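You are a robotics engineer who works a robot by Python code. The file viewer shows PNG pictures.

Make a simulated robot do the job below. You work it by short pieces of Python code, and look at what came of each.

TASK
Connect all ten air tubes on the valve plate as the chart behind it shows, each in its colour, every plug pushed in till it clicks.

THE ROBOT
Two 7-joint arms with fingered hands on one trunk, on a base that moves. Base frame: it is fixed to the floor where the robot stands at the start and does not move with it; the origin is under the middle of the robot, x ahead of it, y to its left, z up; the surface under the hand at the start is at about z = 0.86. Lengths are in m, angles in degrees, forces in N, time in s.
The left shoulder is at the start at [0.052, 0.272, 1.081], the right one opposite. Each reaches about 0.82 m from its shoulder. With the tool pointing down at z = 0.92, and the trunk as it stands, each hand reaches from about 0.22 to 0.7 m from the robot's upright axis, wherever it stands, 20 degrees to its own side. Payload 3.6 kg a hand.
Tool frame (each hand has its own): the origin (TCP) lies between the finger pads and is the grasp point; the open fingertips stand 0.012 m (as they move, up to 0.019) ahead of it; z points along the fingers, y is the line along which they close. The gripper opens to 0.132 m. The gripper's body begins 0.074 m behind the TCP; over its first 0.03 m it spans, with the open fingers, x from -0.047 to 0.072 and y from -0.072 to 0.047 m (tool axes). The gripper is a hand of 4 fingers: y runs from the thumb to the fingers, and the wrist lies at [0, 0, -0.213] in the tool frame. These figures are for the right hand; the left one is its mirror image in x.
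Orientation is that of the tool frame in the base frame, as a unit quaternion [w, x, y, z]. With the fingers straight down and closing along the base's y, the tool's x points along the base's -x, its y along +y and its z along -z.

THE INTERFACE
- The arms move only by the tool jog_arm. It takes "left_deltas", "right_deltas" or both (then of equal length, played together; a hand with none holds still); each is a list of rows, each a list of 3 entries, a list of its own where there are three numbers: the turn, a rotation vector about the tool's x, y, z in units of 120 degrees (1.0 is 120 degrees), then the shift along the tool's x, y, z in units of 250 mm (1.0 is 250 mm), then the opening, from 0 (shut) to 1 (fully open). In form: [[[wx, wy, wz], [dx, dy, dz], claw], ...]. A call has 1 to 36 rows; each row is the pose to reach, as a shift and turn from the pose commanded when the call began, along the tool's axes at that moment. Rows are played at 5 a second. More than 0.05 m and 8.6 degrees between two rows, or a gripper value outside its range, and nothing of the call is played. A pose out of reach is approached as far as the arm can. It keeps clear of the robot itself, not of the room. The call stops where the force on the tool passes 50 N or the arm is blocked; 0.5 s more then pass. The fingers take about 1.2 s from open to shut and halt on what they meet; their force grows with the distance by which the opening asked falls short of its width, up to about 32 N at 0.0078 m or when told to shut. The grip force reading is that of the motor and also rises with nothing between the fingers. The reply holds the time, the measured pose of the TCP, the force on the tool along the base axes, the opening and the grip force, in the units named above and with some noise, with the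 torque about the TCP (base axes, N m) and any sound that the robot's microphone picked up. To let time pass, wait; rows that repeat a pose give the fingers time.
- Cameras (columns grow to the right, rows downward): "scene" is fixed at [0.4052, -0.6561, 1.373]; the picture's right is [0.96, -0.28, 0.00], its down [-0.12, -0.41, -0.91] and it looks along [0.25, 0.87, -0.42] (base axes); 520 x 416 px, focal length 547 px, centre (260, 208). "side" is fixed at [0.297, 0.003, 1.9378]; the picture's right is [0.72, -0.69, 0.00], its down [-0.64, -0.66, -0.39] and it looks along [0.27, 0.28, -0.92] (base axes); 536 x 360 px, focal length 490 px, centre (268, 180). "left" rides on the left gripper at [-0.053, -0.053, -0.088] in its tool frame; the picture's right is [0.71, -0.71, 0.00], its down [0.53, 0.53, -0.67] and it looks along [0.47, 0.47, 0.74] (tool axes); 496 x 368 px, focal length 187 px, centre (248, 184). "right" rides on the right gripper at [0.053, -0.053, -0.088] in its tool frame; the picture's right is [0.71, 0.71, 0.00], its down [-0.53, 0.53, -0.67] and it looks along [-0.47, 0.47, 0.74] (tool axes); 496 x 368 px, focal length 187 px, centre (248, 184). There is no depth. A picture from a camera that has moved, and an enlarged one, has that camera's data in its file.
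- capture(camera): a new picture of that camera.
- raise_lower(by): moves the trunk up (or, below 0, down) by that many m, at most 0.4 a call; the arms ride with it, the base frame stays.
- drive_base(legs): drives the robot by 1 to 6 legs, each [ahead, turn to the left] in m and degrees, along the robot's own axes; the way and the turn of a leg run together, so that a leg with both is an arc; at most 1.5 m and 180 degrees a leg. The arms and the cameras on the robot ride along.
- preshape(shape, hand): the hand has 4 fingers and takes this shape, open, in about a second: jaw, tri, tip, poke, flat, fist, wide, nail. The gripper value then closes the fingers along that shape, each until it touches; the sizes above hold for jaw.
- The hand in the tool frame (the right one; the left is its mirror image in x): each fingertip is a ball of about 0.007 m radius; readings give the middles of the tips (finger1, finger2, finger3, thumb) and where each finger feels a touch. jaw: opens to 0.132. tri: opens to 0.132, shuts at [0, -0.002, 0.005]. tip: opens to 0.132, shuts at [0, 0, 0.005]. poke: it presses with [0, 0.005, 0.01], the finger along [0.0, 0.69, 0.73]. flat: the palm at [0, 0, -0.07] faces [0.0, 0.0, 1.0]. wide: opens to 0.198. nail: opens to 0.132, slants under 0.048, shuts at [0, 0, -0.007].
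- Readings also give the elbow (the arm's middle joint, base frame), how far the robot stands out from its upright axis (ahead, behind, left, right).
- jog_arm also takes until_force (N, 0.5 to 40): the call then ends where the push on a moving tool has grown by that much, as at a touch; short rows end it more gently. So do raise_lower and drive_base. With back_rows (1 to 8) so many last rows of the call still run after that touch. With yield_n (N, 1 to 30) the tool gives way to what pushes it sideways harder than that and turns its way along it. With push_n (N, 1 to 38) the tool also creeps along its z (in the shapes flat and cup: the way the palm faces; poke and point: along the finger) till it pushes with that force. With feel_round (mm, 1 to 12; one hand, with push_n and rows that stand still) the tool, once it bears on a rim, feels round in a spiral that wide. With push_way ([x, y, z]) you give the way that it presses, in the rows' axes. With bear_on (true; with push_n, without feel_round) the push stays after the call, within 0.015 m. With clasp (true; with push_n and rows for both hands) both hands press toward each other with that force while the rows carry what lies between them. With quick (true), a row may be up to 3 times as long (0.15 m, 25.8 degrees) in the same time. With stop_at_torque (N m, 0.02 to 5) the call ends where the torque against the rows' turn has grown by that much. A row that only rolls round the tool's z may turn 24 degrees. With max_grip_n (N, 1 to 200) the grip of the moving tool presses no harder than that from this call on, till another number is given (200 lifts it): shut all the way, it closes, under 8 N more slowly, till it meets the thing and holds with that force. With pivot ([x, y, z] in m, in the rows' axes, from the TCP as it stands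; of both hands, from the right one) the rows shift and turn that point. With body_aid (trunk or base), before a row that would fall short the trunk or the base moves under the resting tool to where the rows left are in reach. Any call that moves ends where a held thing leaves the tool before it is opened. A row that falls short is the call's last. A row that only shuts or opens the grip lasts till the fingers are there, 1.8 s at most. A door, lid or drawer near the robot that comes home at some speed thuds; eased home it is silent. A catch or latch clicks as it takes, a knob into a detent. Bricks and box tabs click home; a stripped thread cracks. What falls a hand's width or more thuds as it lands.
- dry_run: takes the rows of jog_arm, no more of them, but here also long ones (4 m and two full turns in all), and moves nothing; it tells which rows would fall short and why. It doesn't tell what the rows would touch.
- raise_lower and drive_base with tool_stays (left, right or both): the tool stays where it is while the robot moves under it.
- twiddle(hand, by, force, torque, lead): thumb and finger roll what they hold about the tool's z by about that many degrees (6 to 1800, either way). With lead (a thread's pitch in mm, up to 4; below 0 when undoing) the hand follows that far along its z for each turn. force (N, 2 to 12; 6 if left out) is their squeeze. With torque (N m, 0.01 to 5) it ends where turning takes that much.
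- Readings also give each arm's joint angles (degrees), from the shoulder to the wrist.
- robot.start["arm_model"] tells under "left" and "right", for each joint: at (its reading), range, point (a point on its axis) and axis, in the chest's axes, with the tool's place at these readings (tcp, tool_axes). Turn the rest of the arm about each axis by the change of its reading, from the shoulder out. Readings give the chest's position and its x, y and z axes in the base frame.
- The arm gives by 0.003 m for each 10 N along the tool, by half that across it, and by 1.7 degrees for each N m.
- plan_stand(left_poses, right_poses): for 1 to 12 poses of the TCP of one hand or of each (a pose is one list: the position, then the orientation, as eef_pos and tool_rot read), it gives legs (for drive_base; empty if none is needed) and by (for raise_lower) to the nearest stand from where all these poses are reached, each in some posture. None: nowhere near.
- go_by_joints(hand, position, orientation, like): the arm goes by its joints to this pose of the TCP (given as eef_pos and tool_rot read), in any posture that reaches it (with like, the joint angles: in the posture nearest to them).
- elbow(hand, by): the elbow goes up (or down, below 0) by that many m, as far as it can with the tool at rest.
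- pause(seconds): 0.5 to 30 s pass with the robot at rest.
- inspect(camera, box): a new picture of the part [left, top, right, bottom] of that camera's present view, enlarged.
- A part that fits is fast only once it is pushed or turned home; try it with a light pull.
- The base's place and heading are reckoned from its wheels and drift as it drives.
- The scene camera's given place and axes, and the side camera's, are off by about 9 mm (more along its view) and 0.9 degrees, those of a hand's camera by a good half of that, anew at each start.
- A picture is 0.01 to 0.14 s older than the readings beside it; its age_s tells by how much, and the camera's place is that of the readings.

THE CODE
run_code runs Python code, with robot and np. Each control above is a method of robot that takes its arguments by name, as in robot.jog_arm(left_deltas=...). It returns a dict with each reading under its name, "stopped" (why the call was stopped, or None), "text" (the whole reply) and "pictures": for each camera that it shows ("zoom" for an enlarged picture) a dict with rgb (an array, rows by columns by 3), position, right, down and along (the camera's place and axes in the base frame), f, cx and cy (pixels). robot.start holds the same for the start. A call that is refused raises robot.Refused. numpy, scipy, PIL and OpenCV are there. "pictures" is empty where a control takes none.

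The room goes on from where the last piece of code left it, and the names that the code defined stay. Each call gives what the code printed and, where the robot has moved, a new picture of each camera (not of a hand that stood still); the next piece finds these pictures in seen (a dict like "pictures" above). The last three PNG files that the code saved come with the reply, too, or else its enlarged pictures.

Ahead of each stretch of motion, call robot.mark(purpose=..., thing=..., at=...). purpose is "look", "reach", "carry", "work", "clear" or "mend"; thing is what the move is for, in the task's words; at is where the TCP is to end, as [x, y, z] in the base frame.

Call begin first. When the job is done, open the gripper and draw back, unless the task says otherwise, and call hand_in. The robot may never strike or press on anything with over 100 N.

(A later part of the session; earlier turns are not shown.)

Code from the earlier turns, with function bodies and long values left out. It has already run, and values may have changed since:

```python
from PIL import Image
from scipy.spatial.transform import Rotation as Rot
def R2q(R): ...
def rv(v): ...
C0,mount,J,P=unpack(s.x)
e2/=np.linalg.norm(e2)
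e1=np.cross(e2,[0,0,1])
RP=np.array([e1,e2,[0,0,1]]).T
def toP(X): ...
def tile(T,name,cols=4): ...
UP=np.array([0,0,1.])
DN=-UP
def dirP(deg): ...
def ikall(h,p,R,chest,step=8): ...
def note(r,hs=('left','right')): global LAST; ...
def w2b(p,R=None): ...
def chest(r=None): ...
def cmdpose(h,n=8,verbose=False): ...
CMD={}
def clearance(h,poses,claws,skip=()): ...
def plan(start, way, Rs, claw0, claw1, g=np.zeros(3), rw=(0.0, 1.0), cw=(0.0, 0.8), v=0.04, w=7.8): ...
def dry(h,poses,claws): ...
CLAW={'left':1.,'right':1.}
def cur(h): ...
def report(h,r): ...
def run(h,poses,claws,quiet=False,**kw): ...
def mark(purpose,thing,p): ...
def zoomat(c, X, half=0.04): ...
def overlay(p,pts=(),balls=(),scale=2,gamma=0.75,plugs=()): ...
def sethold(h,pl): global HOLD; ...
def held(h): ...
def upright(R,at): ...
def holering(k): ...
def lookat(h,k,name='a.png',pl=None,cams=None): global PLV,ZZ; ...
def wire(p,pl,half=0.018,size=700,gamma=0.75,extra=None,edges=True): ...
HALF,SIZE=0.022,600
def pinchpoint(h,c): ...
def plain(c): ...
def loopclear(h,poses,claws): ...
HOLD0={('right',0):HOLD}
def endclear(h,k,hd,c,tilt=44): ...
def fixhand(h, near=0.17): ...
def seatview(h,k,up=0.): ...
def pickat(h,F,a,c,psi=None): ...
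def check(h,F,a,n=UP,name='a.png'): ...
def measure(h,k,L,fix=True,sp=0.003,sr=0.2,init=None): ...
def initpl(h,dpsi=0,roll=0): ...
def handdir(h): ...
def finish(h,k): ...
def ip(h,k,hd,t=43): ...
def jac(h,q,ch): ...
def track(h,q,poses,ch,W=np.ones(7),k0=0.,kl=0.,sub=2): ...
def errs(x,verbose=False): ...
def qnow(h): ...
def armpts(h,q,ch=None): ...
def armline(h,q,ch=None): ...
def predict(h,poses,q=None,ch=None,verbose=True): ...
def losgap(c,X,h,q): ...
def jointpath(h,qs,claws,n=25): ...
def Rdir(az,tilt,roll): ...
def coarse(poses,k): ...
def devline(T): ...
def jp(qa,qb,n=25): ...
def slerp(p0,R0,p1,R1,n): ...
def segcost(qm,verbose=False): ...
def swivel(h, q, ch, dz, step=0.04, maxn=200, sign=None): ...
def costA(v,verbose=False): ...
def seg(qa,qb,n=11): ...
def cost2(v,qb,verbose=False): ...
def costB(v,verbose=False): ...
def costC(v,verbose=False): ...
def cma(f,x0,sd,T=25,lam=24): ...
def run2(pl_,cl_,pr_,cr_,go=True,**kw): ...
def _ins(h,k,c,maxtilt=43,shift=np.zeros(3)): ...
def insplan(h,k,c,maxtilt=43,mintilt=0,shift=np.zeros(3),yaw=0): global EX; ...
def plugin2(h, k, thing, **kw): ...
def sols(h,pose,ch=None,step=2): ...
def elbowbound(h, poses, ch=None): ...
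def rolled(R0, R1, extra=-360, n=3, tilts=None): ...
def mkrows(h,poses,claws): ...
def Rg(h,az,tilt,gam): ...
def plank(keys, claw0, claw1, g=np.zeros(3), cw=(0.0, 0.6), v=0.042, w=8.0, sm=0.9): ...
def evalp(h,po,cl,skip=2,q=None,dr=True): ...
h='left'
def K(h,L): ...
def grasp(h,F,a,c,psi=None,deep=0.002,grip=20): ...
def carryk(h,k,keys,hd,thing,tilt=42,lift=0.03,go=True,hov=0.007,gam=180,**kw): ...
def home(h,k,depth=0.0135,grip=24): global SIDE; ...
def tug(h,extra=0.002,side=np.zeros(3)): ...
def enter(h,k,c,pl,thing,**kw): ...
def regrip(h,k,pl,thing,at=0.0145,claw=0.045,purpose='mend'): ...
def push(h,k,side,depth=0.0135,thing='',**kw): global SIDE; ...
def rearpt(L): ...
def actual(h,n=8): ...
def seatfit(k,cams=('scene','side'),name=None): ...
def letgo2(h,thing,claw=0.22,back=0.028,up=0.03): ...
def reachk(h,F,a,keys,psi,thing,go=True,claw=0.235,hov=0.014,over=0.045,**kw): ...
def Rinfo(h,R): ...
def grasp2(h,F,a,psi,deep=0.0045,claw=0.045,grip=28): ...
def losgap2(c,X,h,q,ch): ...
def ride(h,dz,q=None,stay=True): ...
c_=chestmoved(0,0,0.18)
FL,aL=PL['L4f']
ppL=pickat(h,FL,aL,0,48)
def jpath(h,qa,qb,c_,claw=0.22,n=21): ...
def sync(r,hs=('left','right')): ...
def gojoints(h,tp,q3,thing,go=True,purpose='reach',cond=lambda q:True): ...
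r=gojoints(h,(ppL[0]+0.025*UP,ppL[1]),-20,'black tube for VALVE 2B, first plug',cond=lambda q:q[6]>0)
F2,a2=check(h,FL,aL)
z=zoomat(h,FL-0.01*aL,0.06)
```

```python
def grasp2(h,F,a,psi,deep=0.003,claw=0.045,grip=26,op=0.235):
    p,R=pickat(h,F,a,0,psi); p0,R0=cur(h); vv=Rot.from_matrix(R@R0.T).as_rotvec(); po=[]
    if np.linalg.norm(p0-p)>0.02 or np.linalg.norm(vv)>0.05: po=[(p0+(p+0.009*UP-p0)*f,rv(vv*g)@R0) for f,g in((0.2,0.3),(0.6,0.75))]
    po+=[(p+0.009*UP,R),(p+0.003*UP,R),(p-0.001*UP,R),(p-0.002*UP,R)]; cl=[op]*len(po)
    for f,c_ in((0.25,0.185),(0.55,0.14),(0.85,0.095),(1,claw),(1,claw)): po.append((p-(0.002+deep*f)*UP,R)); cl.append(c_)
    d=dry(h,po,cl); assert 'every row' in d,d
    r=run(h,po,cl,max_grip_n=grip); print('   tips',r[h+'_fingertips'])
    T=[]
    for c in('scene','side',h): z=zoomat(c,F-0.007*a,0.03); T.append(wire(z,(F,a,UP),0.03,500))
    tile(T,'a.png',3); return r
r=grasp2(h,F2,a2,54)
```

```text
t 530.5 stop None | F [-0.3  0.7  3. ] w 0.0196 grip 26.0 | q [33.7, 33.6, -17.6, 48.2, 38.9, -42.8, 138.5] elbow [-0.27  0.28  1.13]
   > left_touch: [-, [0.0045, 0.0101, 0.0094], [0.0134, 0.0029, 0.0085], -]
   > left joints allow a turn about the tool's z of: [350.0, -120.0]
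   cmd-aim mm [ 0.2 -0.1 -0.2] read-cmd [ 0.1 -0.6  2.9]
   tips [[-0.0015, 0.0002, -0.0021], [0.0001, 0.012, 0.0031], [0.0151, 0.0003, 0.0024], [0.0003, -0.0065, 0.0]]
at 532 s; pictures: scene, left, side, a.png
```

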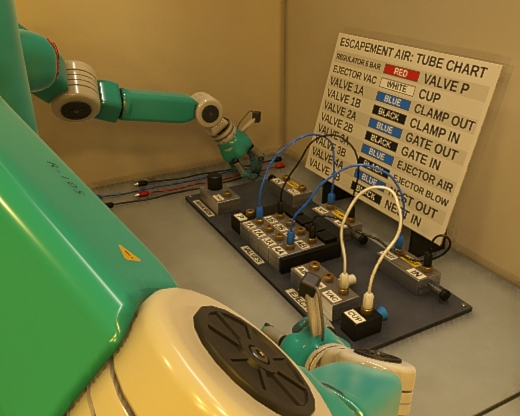

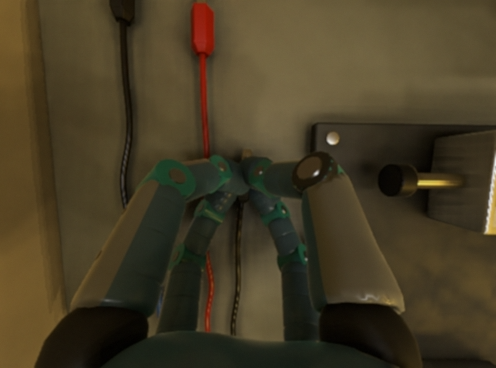

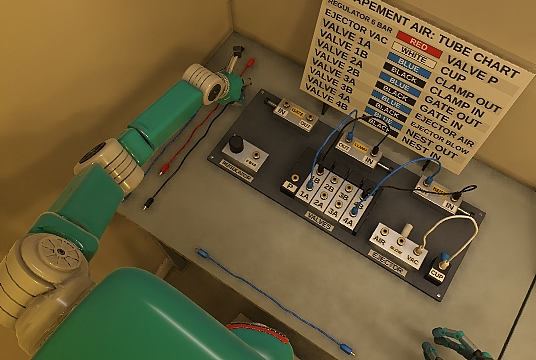

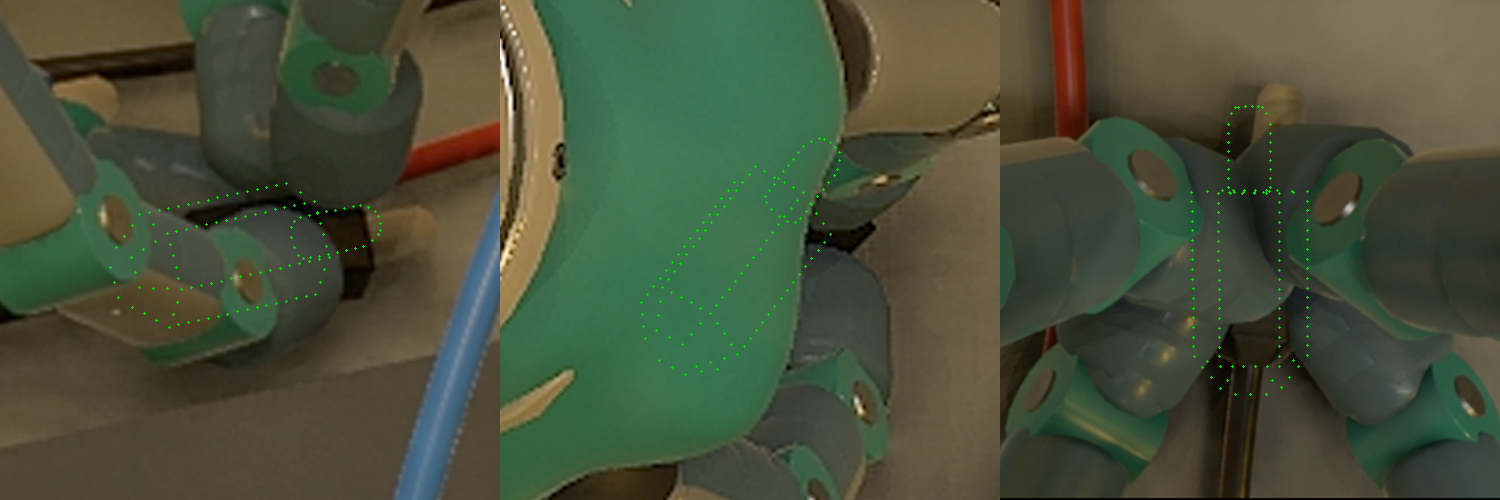

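```python
HOLD=HOLD0[('left',0)]; print(Rinfo(h,cur(h)[1]))
for hd in(175,185,195,205): endclear(h,'2B',dirP(hd),0,42)
keys=[(0.11,0.25,0.985,35,20,55),(0.0,0.15,1.04,70,20,140),(-0.065,0.02,1.0,50,30,175),(-0.035,-0.055,0.965,22,40,180),(0.02,-0.046,0.952,18,42,180)]
po,Q=carryk(h,'2B',keys,198,'',go=False); print(np.degrees(Q[::4]).round())
```

```text
[  1.  36. 360.]
2B seated: pip -9 1A@0, mid -2 1A@0, tip 1 2B@0, prox 1 1A@0, dip 5 block@0 | 1B loop 7 pip@0, 1A loop 6 prox@0 | (52, array([ 63,  32, -94,  90,  19, -61,  54]), array([-0.18,  0.22,  1.22]))
2B seated: pip -1 1A@0, tip 1 2B@0, mid 1 3A@0, dip 5 block@0, prox 11 1A@0 | 1B loop 12 pip@0, 1A loop 7 prox@0 | (46, array([ 64,  27, -94,  87,  22, -69,  61]), array([-0.17,  0.2 ,  1.21]))
2B seated: mid 0 2A@0, tip 1 2B@0, pip 2 3A@0, dip 3 2A@0, prox 18 4A@0 | 1B loop 17 mid@0, 1A loop 11 prox@0 | (42, array([  73,   21, -104,   82,   33,  -71,   75]), array([-0.16,  0.16,  1.24]))
2B seated: mid -1 2A@0, dip 1 2A@0, tip 1 2B@0, pip 5 3A@0, prox 7 4A@0 | 4A loop 13 prox@0, 1A loop 16 pip@0 | (39, array([  74,   17, -104,   76,   39,  -75,   80]), array([-0.16,  0.13,  1.24]))
30 rows, step [0.037 7.027] pip 11 1A@27, mid 12 1A@27, dip 17 1B@27, tip 18 2B@27 | 1B loop 18 mid@29, 4A loop 18 pip@29, 1A loop 3 pip@28
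   model: end q [74, 22, -102, 83, 35, -74, 75] elbow [-0.15  0.15  1.25] maxY 0.310 minZ 1.129 margin 3 minq2 22 err 0.0 other arm 0.34 forearm-loop 0.124 4A
   elbow bound Y 0.345@3 | every row is in reach
[[  33.   34.  -16.   52.   38.  -46.  140.]
 [  37.   39.  -22.   72.   34.  -79.  139.]
 [  42.   42.  -30.   85.   39.  -99.  128.]
 [  48.   45.  -41.   96.   47. -110.  118.]
 [  57.   43.  -59.  104.   52. -110.  110.]
 [  68.   36.  -78.  108.   53. -105.  102.]
 [  76.   27.  -93.  104.   46.  -95.   90.]
 [  76.   23. -102.   85.   36.  -75.   75.]]
at 534 s; pictures: scene, side
```

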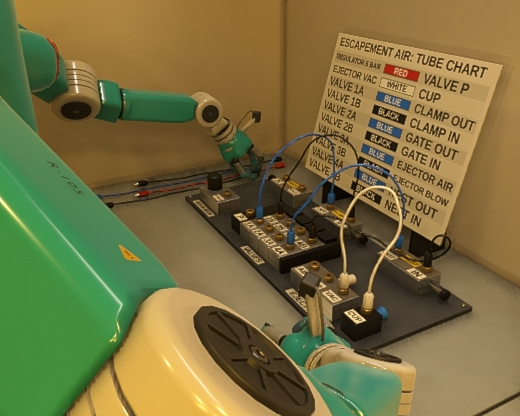

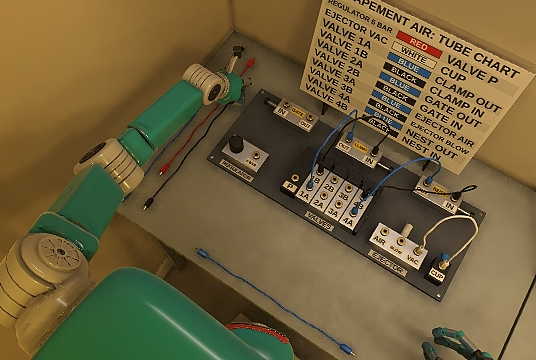

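```python
keys=[(0.11,0.25,0.985,35,20,55),(0.0,0.15,1.04,70,20,140),(-0.065,0.02,1.0,50,30,175),(-0.035,-0.058,0.965,20,39,180),(0.02,-0.048,0.952,15,41,180)]
r=carryk(h,'2B',keys,193,'black tube, first plug to VALVE 2B',tilt=41)
```

```text
30 rows, step [0.036 7.141] pip 6 1A@27, mid 9 1A@27, dip 17 1B@27, tip 18 2B@27 | 1B loop 15 mid@29, 1A loop 4 pip@28
   model: end q [75, 24, -103, 85, 34, -70, 72] elbow [-0.15  0.16  1.26] maxY 0.310 minZ 1.129 margin 3 minq2 24 err 0.0 other arm 0.34 forearm-loop 0.129 4A
   elbow bound Y 0.345@3 | every row is in reach
t 542.5 stop None | F [ 0.2 -1.1  0.1] w 0.0188 grip 25.7 | q [72.6, 24.8, -99.2, 86.1, 33.0, -72.6, 69.8] elbow [-0.16  0.17  1.25]
   > left_touch: [-, [0.0044, 0.0089, 0.0093], [0.0134, 0.0027, 0.0071], -]
   > left joints allow a turn about the tool's z of: [280.0, -170.0]
   cmd-aim mm [ 0.3 -0.  -0.3] read-cmd [-1.9 -1.9  0.5]
   tips [[-0.0015, 0.0001, -0.0032], [0.0004, 0.0114, 0.0026], [0.0151, 0.0003, 0.0024], [0.0003, -0.0065, 0.0]]
at 543 s; pictures: scene, left, side, a.png
```

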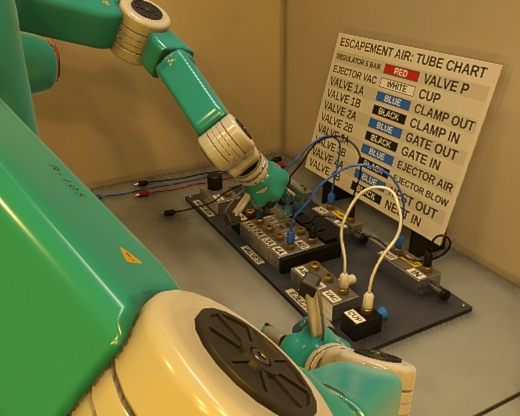

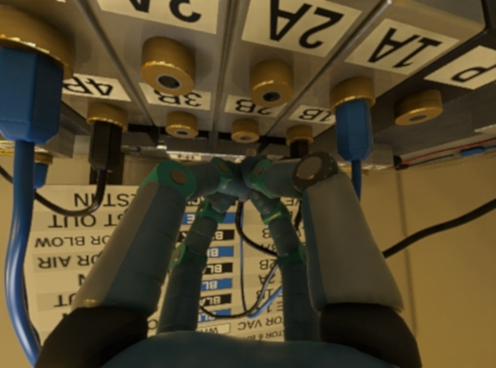

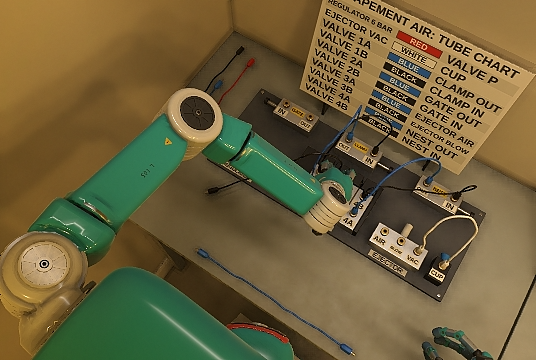

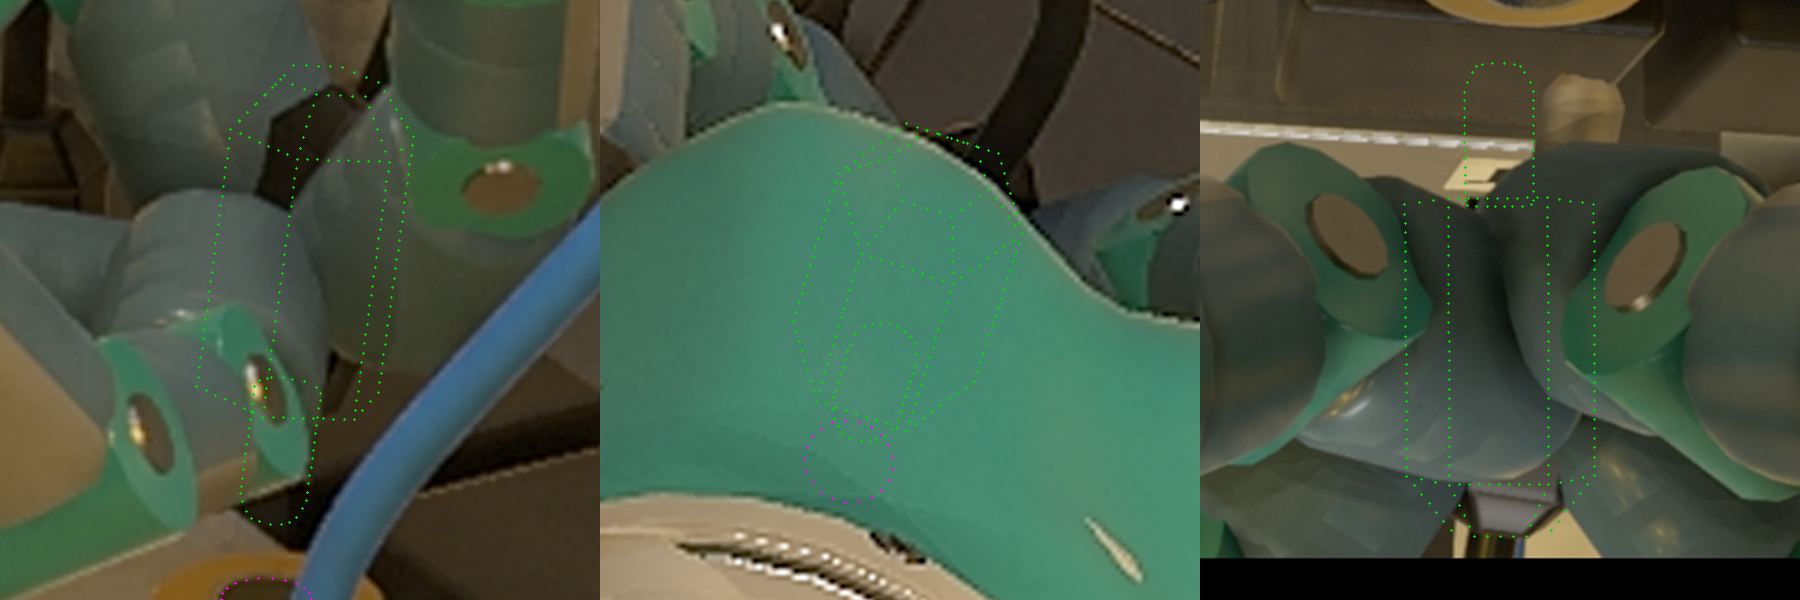

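```python
pl0=held(h); zr=zoomat('right',P['2B']+0.02*UP,0.02)
tile([wire(ZZ[0],pl0,0.022,600,0.45,holering('2B'),edges=False),wire(zr,pl0,0.03,600,0.5,holering('2B'),edges=False),wire(ZZ[2],pl0,0.022,600,0.45,edges=False)],'b.png',3); print(HALF,SIZE)
```

```text
0.022 600
at 543 s; pictures: b.png
```

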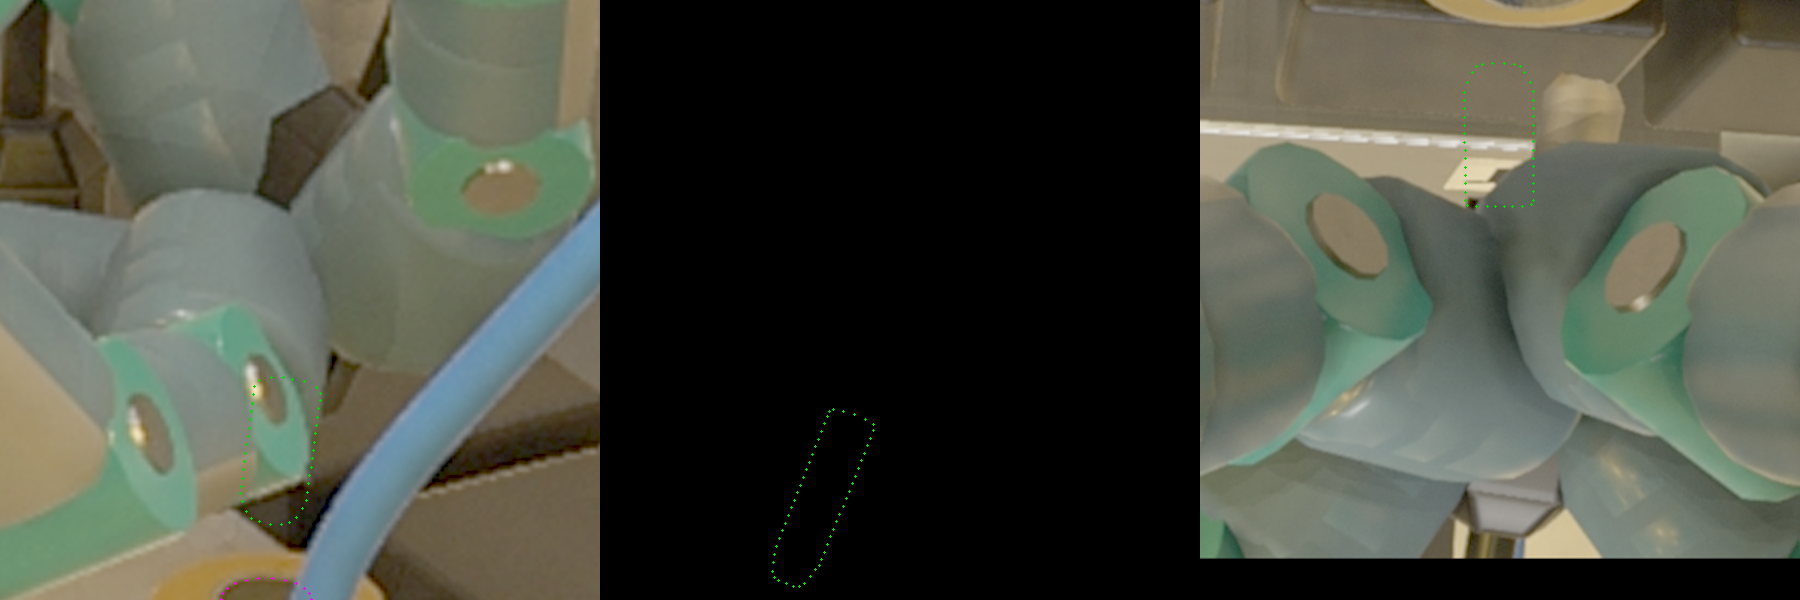

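```python
pl2=measure(h,'2B',[('sh',(272,122)),('rear',(332,86)),('sil',(258,190)),('sil',(357,368)),('front',(335,410)),('tip',(1585,85)),('pinsil',(1542,100)),('pinsil',(1622,115)),('pinsil',(1537,145)),('sh',(1471,485)),('sh',(1559,496)),('rear',(1480,527)),('rear',(1537,535)),('front',(1468,200))],init=initpl(h,10,0))
```

```text
ports ['P', '2A', '3A', '2B', '3B'] shift [-1.2 -2.5 -0. ] [-2.1  2.4 -2.4] res px 1.3
res [ 0.1 -0.3  0.1 -0.3 -1.1  0.1  0.2 -0.1 -0.1 -0.   0.3  0.7  0.1 -0.3
 -0.2  0.1  0.1  0.2 -0.2 -0.4 -0.1  0.1 -0.5] tip sd mm [0.4 0.2 0.2]
tip - port mm [-3.8  3.   7.4] axis [-0.378  0.084 -0.922]
at 543 s; pictures: a.png
```

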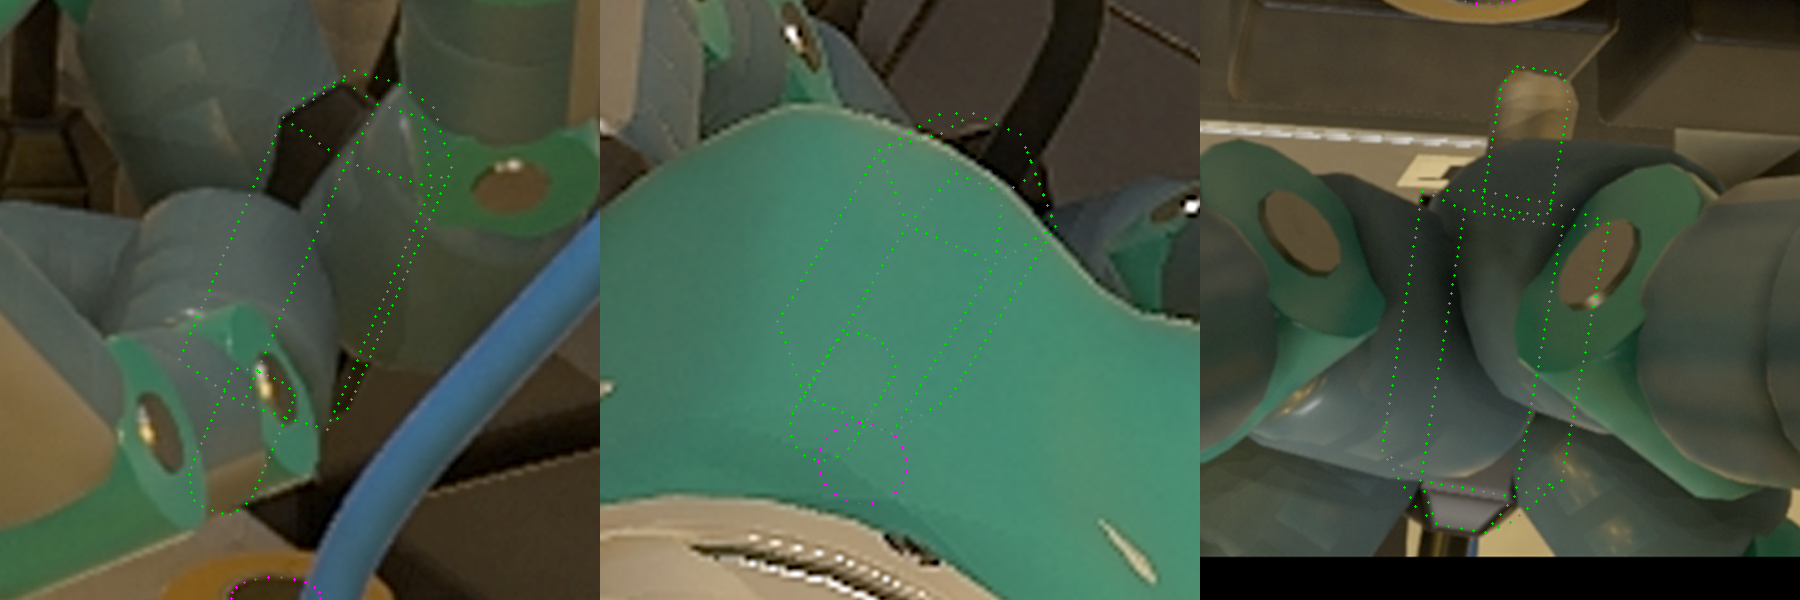

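```python
sethold(h,pl2); off=fixhand(h)['position']-plain(h)['position']; print('true-cmd',(off@RP*1000).round(1))
for mt in(39,42,45):
  for yw in(-8,0,8,16):
    import io,contextlib
    with contextlib.redirect_stdout(io.StringIO()): po=insplan(h,'2B',0,maxtilt=mt,yaw=yw)
    p_,R_=po[-1]; pe=[(p_-0.0045*UP+off,R_)]; print(mt,yw,Rinfo(h,R_),clearance(h,pe,[0],skip=('2B',)),'|',loopclear(h,pe,[0]))
```

```text
ports ['P', '2A', '3A', '2B', '3B'] shift [-1.2 -2.5 -0. ] [-2.1  2.4 -2.4] res px 1.3
true-cmd [-1.2 -2.5 -0. ]
39 -8 [ -2.  39. 169.] pip 5 1A@0, dip 5 2A@0, mid 6 2A@0, tip 6 2B@0, prox 15 1A@0 | 1B loop 13 pip@0, 1A loop 3 prox@0
39 0 [  6.  39. 169.] dip 3 2A@0, mid 4 2A@0, tip 7 2B@0, pip 12 2A@0 | 1B loop 18 pip@0, 4A loop 18 pip@0, 1A loop 6 prox@0
39 8 [ 14.  39. 169.] dip 2 2A@0, mid 4 2A@0, tip 7 2B@0, pip 8 4A@0, prox 15 4A@0 | 4A loop 11 pip@0, 1A loop 11 prox@0
39 16 [ 22.  39. 169.] dip 2 2A@0, mid 4 2A@0, pip 6 4A@0, tip 7 2B@0, prox 10 4A@0 | 4A loop 6 pip@0, 1A loop 12 pip@0
42 -8 [ -2.  42. 169.] mid 4 2A@0, dip 4 2A@0, pip 4 1A@0, tip 6 2B@0, prox 15 1A@0 | 1B loop 15 pip@0, 1A loop 2 prox@0
42 0 [  6.  42. 169.] mid 1 2A@0, dip 2 2A@0, tip 6 2B@0, pip 9 2A@0 | 1B loop 19 mid@0, 4A loop 18 pip@0, 1A loop 7 prox@0
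42 8 [ 14.  42. 169.] dip 1 2A@0, mid 1 2A@0, tip 6 2B@0, pip 8 2A@0, prox 13 4A@0 | 4A loop 11 pip@0, 1A loop 11 pip@0
42 16 [ 22.  42. 169.] dip 1 2A@0, mid 1 2A@0, pip 6 4A@0, tip 6 2B@0, prox 7 4A@0 | 4A loop 6 pip@0, 1A loop 11 pip@0
45 -8 [ -2.  45. 169.] mid 2 2A@0, dip 4 2A@0, pip 4 1A@0, tip 5 2B@0, prox 15 1A@0 | 1B loop 16 mid@0, 1A loop 2 prox@0
45 0 [  6.  45. 169.] mid -1 2A@0, dip 1 2A@0, tip 5 2B@0, pip 7 2A@0 | 1B loop 20 mid@0, 4A loop 19 pip@0, 1A loop 7 prox@0
45 8 [ 14.  45. 169.] mid -1 2A@0, dip -0 2A@0, tip 5 2B@0, pip 5 2A@0, prox 12 4A@0 | 4A loop 12 pip@0, 1A loop 11 pip@0
45 16 [ 22.  45. 169.] mid -1 2A@0, dip 0 2A@0, prox 5 4A@0, tip 5 2B@0, pip 6 2A@0 | 4A loop 7 pip@0, 1A loop 11 pip@0
at 543 s; pictures: 1709_zoom.png, 1710_zoom.png, 1711_zoom.png
```

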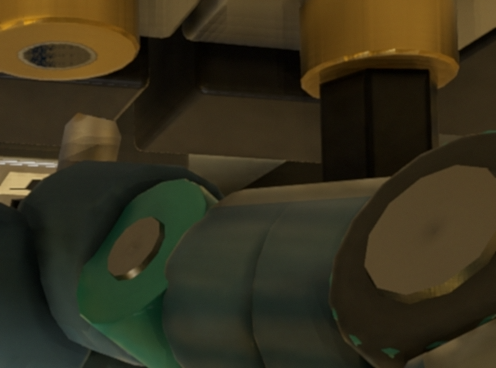

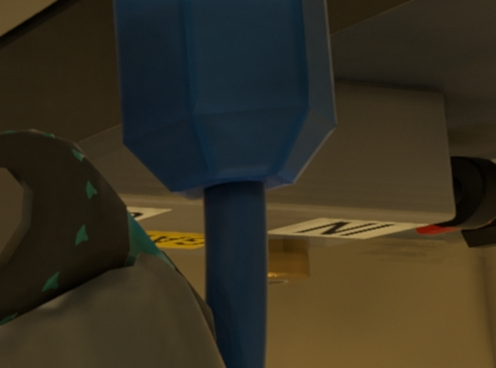

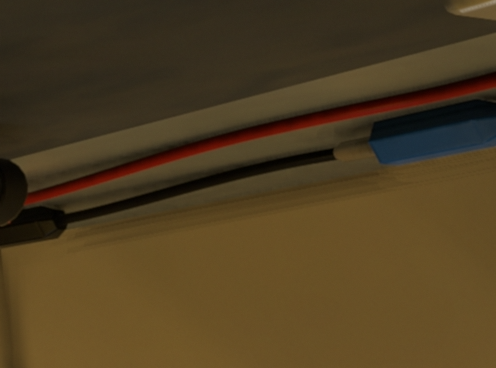

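```python
def insplan2(h,k,tilt1,tilt0,yaw=0,extra=0.0):
    global EX
    p,R=cur(h); gp_,_=pinchpoint(h,0); Lp=np.linalg.norm(HOLD[0]-gp_); Ru=rv(UP*np.radians(yaw))@upright(R,HOLD[1]); tilt=np.degrees(np.arccos(Ru[:,2]@DN))
    ax=np.cross(Ru[:,2],DN); ax/=np.linalg.norm(ax); Rt=lambda t:rv(ax*np.radians(tilt-t))@Ru; t0=min(tilt,tilt0); t1=min(tilt,tilt1); EX=tilt-t1; a1=Rt(t0)@HOLD[1]; T=P[k]
    hd=-Ru[:,2]*[1,1,0]; hd/=np.linalg.norm(hd)
    po,_=plan(cur(h),[T-0.0035*a1,T-0.001*a1],Rt(t0),0,0,g=HOLD[0],rw=(0,0.7),v=0.005,w=4)
    for d,f,s in((0.0005,1,0),(0.002,0.95,0),(0.0033,0.7,0),(0.0043,0.4,0.1),(0.005,0.15,0.4),(0.0055,0,0.8),(0.0058,0,1)):
        aa=f*a1+(1-f)*DN; aa/=np.linalg.norm(aa); R_=Rt(t0+(t1-t0)*s); po.append((T+d*DN-Lp*aa-R_@gp_+s*extra*hd,R_))
    print('lever',Lp.round(4),'hand tilt',tilt.round(1),'left to the hole',round(EX,1)); return po
def enter2(h,k,pl,thing,tilt1,tilt0,yaw=0,off=np.zeros(3),extra=0.0):
    sethold(h,pl); po=insplan2(h,k,tilt1,tilt0,yaw,extra); p_,R_=po[-1]; pe=[(q+off,R) for q,R in po+[(p_-0.0042*UP,R_)]]; d=dry(h,po+[(p_-0.0135*UP,R_)],[CLAW[h]]*len(pe)); print(len(po),'seated:',clearance(h,pe,[0]*len(pe),skip=(k,)),'|',loopclear(h,pe,[0]*len(pe)),'|',d[:150])
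    assert 'every row' in d
    mark('work',thing,po[-1][0]-0.005*UP); r=run(h,po,[CLAW[h]]*len(po),until_force=8); Fw=np.array(r[h+'_wrist_force']); hd=handdir(h)
    print('F toward hand %.1f, sideways %.1f'%(Fw@hd,Fw@np.cross(UP,hd))); seatview(h,k,0.005); return r
r=enter2(h,'2B',pl2,'black tube plug into VALVE 2B',42,49,-5,off)
```

```text
lever 0.0255 hand tilt 62.1 left to the hole 20.1
13 seated: mid 3 2A@13, dip 3 2A@13, pip 4 1A@4, tip 6 2B@13, prox 15 1A@7 | 1B loop 15 mid@6, 4A loop 20 pip@0, 1A loop 3 prox@4 | every row is in reach
t 545.6 stop stopped in row 12 (left hand): the held thing left the tool; the commanded pose is now the measured one | F [ 0.3 -0.9  0.8] w 0.0188 grip 25.8 | q [68.4, 28.1, -101.4, 90.3, 16.9, -67.9, 79.4] elbow [-0.16  0.2   1.23]
   > left_touch: [-, [0.004, 0.0084, 0.0092], [0.0134, 0.0037, 0.0067], -]
   > left joints allow a turn about the tool's z of: [290.0, -170.0]
   > stopped in row 12 (left hand): the held thing left the tool; the commanded pose is now the measured one
   cmd-aim mm [ 4.3 -0.3  2.7] read-cmd [-1.  -0.9  0.4]
F toward hand -0.3, sideways 0.9
at 546 s; pictures: scene, left, side, a.png
```

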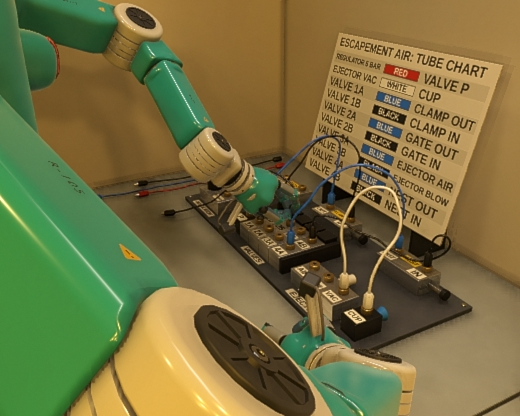

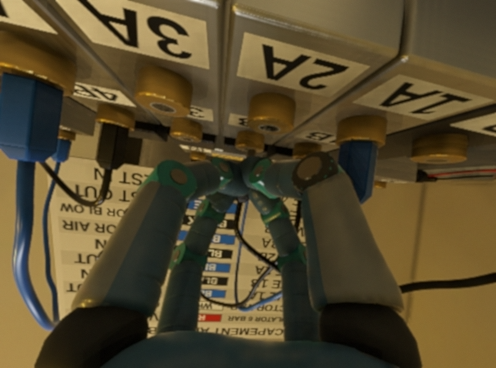

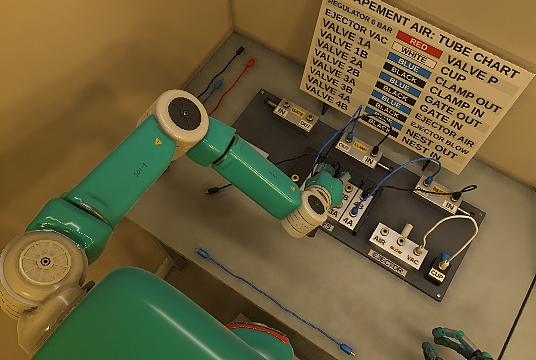

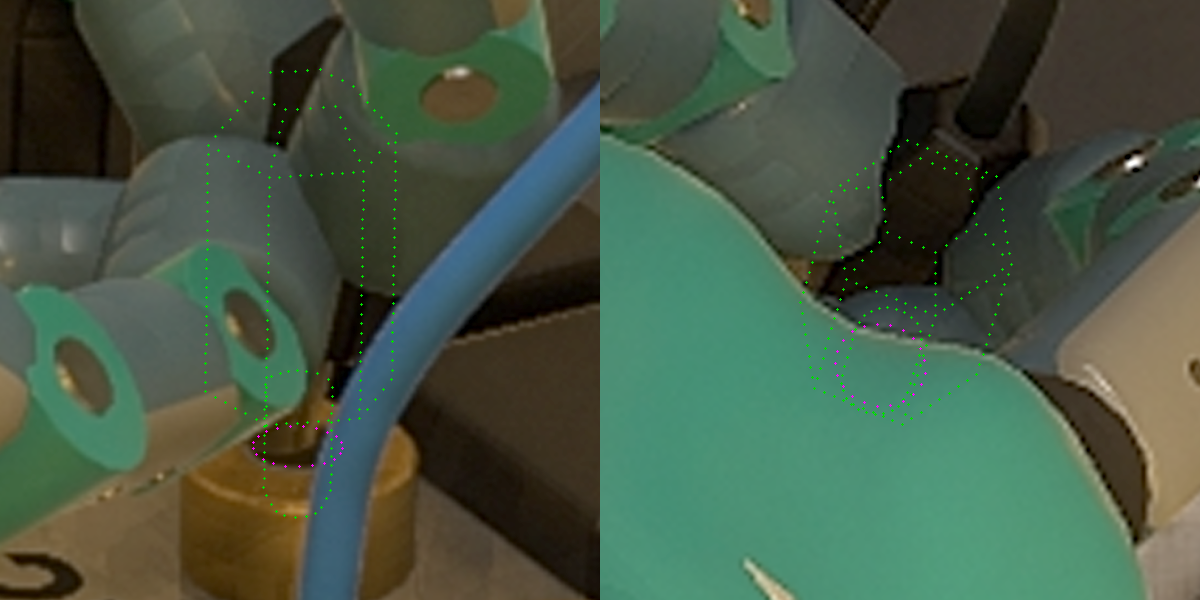

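```python
def goon(h,k,thing,tilt1,tilt0,n=6):
    po=insplan2(h,k,tilt1,tilt0)[-n:]; print([(((p-cur(h)[0])@RP)*1000).round(1).tolist() for p,R in po],[Rinfo(h,R).tolist() for R in(cur(h)[1],po[0][1],po[-1][1])])
    mark('work',thing,po[-1][0]-0.005*UP); r=run(h,po,[CLAW[h]]*len(po)); Fw=np.array(r[h+'_wrist_force']); hd=handdir(h)
    print('F toward hand %.1f, sideways %.1f'%(Fw@hd,Fw@np.cross(UP,hd))); seatview(h,k,0.005); return r
r=goon(h,'2B','black tube plug into VALVE 2B',42,49,5)
```

```text
lever 0.025 hand tilt 62.1 left to the hole 20.1
[[0.3, 0.4, -1.9], [-1.5, 0.4, -2.6], [-3.0, 0.3, -2.8], [-4.0, 0.3, -2.7], [-4.1, 0.3, -2.7]] [[1.0, 48.0, 169.0], [1.0, 49.0, 169.0], [1.0, 42.0, 169.0]]
t 546.7 stop stopped in row 4 (left hand): the held thing left the tool; the commanded pose is now the measured one | F [-0.5 -1.9  2.4] w 0.0188 grip 25.7 | q [68.1, 28.0, -101.3, 90.3, 16.2, -68.3, 79.3] elbow [-0.17  0.19  1.23]
   > left_touch: [-, [0.0046, 0.0083, 0.0095], [0.0135, 0.0027, 0.0075], -]
   > left joints allow a turn about the tool's z of: [290.0, -170.0]
   > stopped in row 4 (left hand): the held thing left the tool; the commanded pose is now the measured one
   cmd-aim mm [ 3.5 -0.8  1.9] read-cmd [-0.7 -0.5  0.9]
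F toward hand 0.6, sideways 1.9
at 548 s; pictures: scene, side, a.png
```

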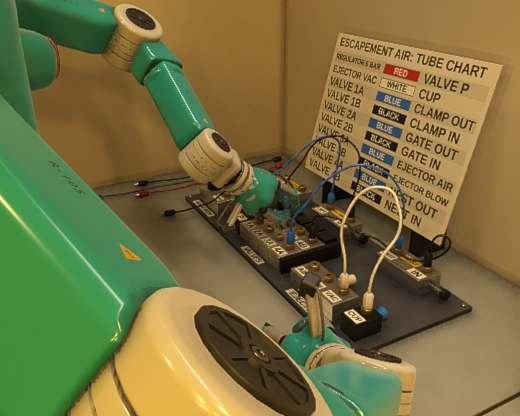

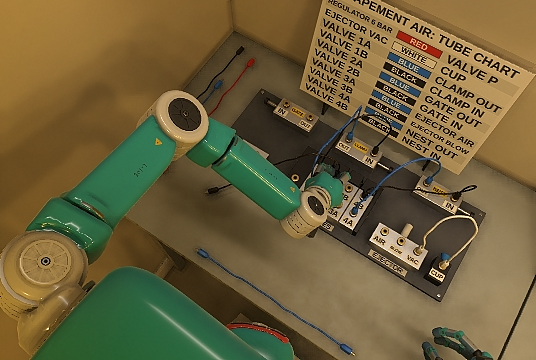

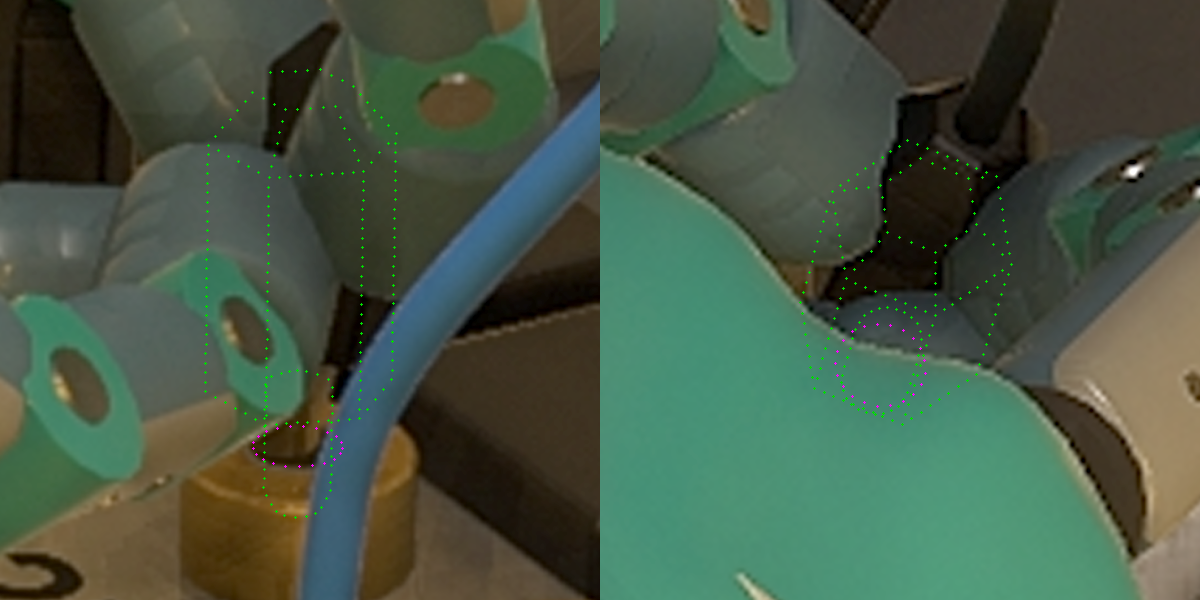

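```python
lookat(h,'2B')
```

```text
at 550 s; pictures: a.png
```

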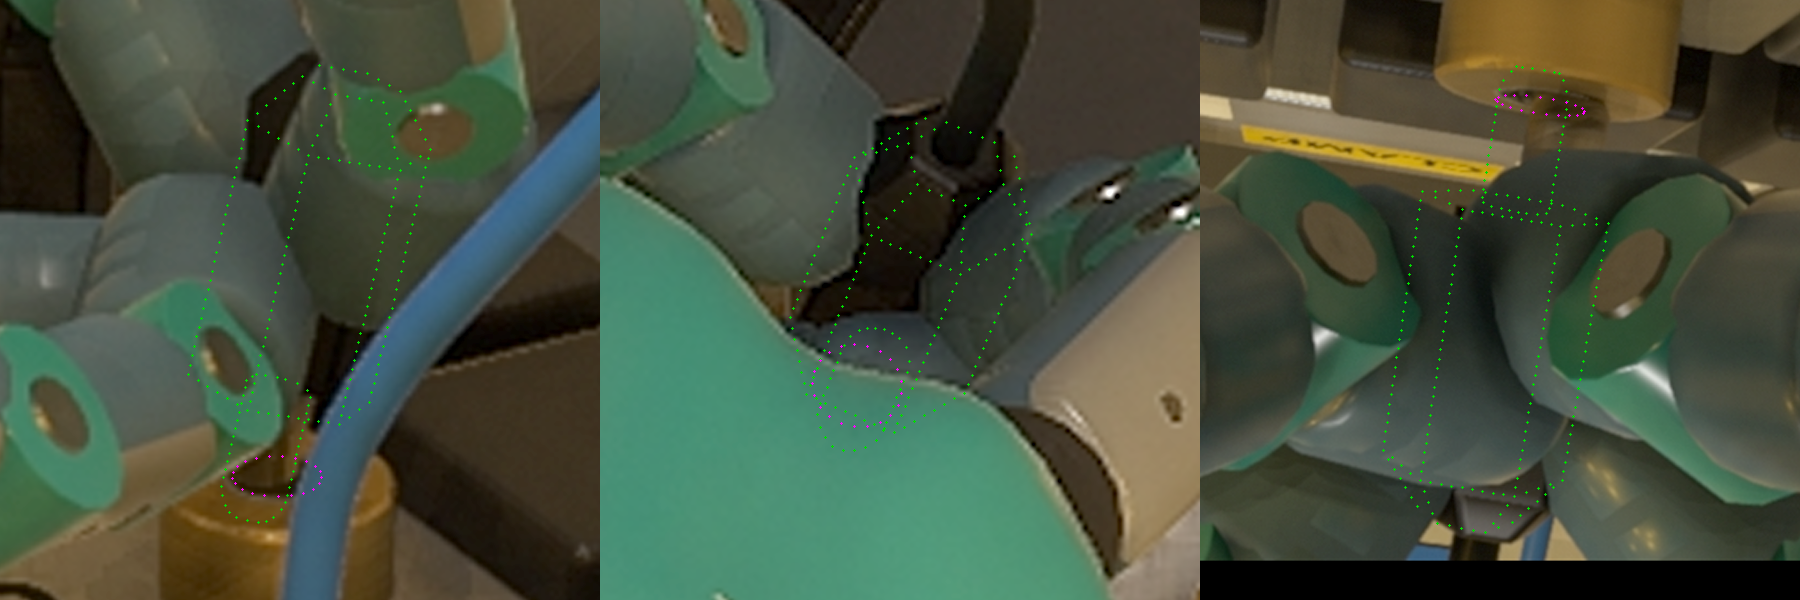

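```python
p,R=cur(h); HOLD=(HOLD[0]+R.T@(0.0019*e2+0.0003*e1),)+tuple(HOLD[1:])
r=goon(h,'2B','black tube plug into VALVE 2B',42,49,6)
```

```text
lever 0.0249 hand tilt 62.1 left to the hole 20.1
[[2.0, -1.0, -0.1], [0.6, -1.0, -1.1], [-1.2, -1.0, -1.8], [-2.7, -1.1, -1.9], [-3.7, -1.1, -1.8], [-3.8, -1.1, -1.9]] [[1.0, 48.0, 169.0], [1.0, 49.0, 169.0], [1.0, 42.0, 169.0]]
t 552.0 stop None | F [ 3.3 -1.   2.9] w 0.0191 grip 26.6 | q [69.2, 28.7, -99.6, 89.8, 23.7, -65.7, 74.7] elbow [-0.16  0.2   1.24]
   > left_touch: [-, [0.0044, 0.0096, 0.0076], [0.0134, 0.0035, 0.0074], -]
   > left joints allow a turn about the tool's z of: [290.0, -170.0]
   cmd-aim mm [0.1 0.  0. ] read-cmd [ 2.2 -0.6  1.6]
F toward hand -3.2, sideways 1.1
at 553 s; pictures: scene, left, side, a.png
```

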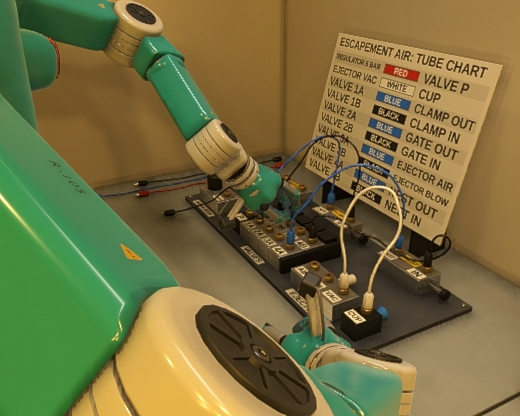

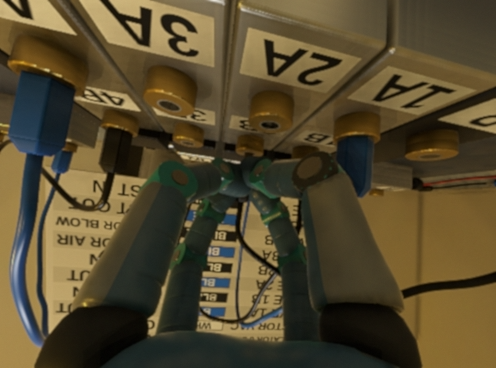

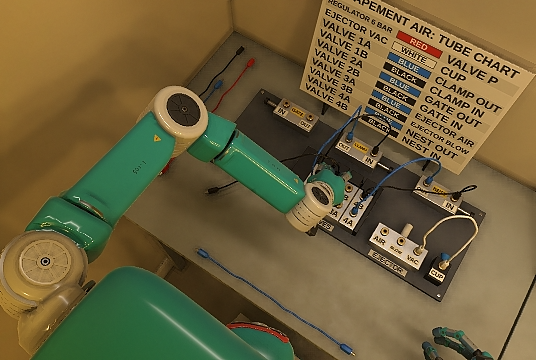

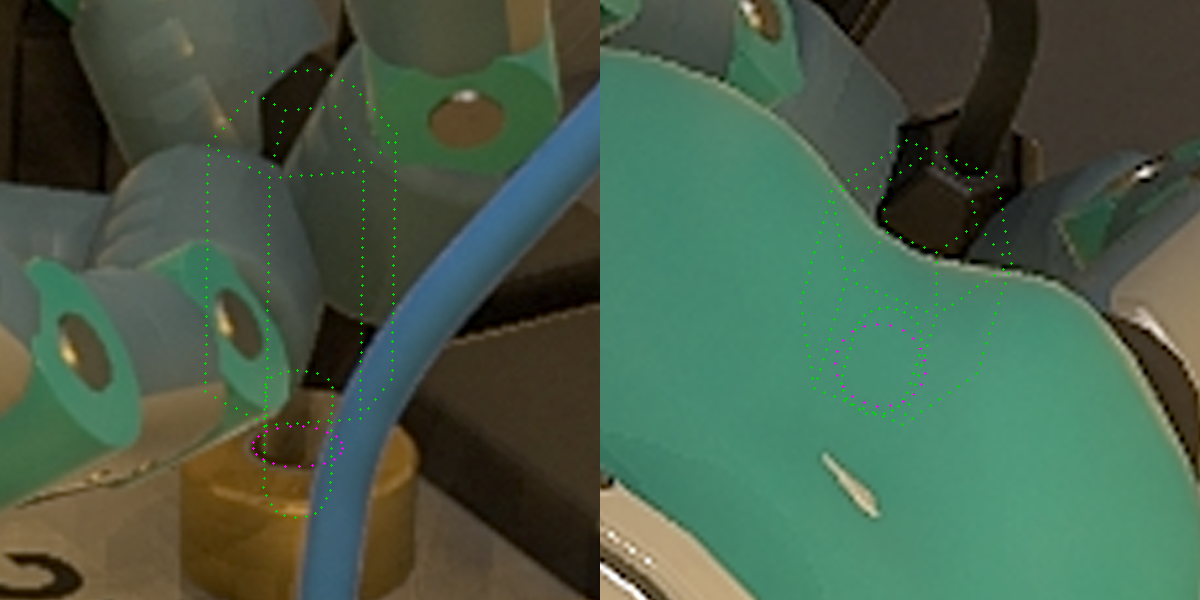

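```python
r=push(h,'2B',0.0012*handdir(h)-0.0004*e2,0.0045,'black tube plug into VALVE 2B'); seatview(h,'2B',0.0045); print('F toward hand',np.array(r[h+'_wrist_force'])@handdir(h))
```

```text
t 554.5 stop None | F [4.6 0.6 8.6] w 0.019 grip 25.6 | q [69.0, 28.6, -99.6, 89.5, 23.4, -65.6, 74.8] elbow [-0.16  0.19  1.24]
   > left_touch: [-, [0.0039, 0.0099, 0.0083], [0.0132, 0.0037, 0.0083], -]
   > left joints allow a turn about the tool's z of: [290.0, -170.0]
   cmd-aim mm [-0.1 -0.1  0.1] read-cmd [ 3.  -0.5  6.1]
   tips [[0.0005, 0.0002, -0.0032], [0.0004, 0.0114, 0.0026], [0.0148, -0.0001, 0.0038], [0.0003, -0.0065, 0.0]]
F toward hand -4.649481614510283
at 556 s; pictures: scene, side, a.png
```

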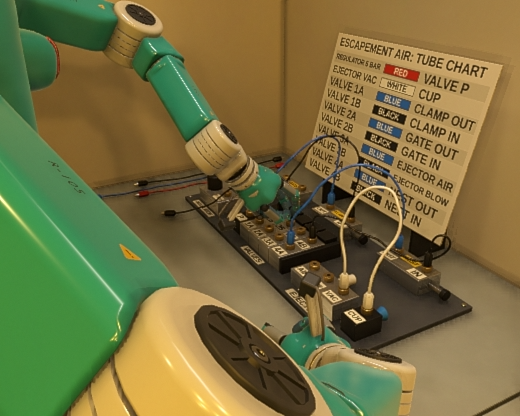

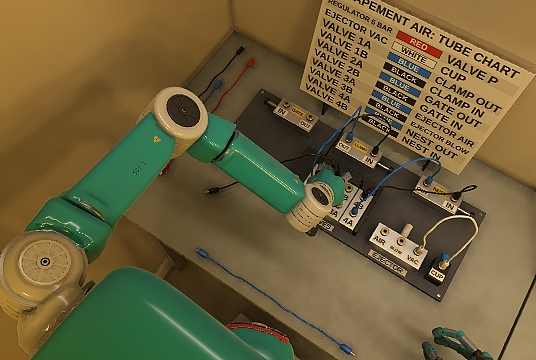

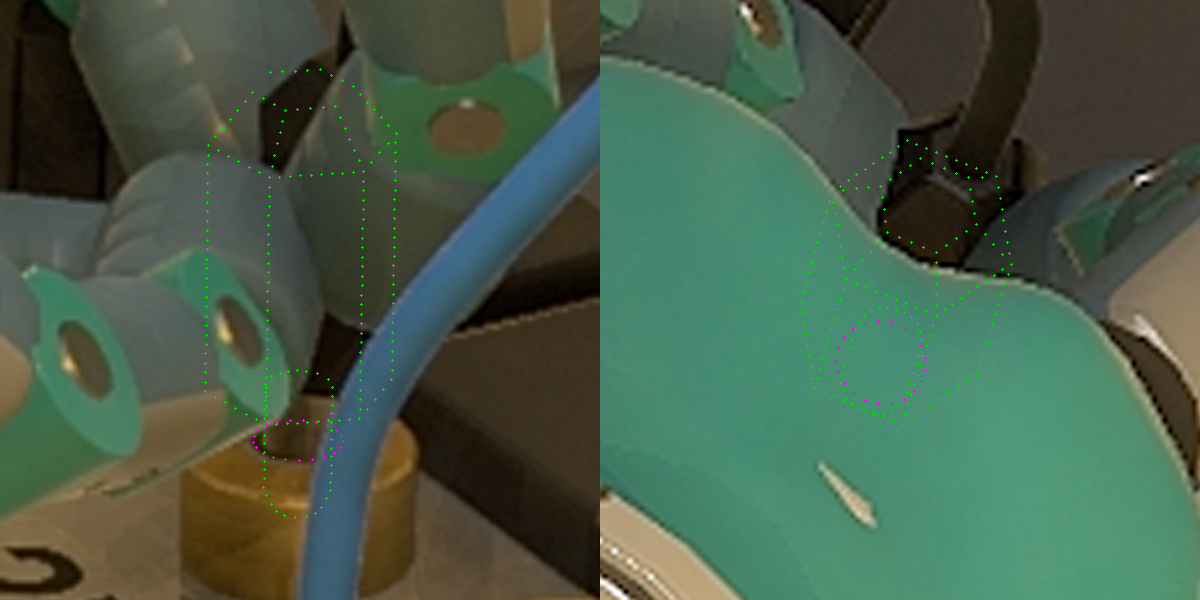

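```python
def rightup(h,k,rear,thing,frac=0.85,pre=0.002,depth=0.003,side=np.zeros(3),go=True):
    pa,Ra=actual(h); p,R=cur(h); piv=P[k]-depth*UP; ax_=(rear-piv)/np.linalg.norm(rear-piv); c=np.cross(ax_,UP); vv=c/np.linalg.norm(c)*np.arccos(ax_@UP)*frac
    R1=rv(vv)@Ra; p1=piv+rv(vv)@(pa-piv)-pre*UP+side; v2=Rot.from_matrix(R1@R.T).as_rotvec()
    po=[(p+(p1-p)*f,rv(v2*f2)@R) for f,f2 in((0.35,0.15),(0.7,0.45),(0.92,0.8),(1,1))]
    print('rear',((rear-P[k])@RP*1000).round(1),'turn',np.degrees(np.linalg.norm(vv)).round(1),'move',((p1-p)@RP*1000).round(1),Rinfo(h,R1),'|',clearance(h,[(p1-d*UP,R1) for d in(0,0.004)],[0]*2,skip=(k,)))
    if not go: return
    mark('work',thing,p1); r=run(h,po,[CLAW[h]]*4); seatview(h,k,0.0045); print('F toward hand %.1f'%(np.array(r[h+'_wrist_force'])@handdir(h))); return r
X,e=rearpt([(345,68),(972,163)]); print(e)
rightup(h,'2B',X,'',go=False)
```

```text
0.00045105711628894266
rear [ 3.4 -1.  30. ] turn 5.3 move [3.4 0.7 2.2] [ -0.  48. 167.] | mid -1 2A@1, tip 1 2B@1, dip 4 block@1, pip 5 1A@0, prox 15 1A@1
at 559 s; pictures: none, as the robot has not moved
```

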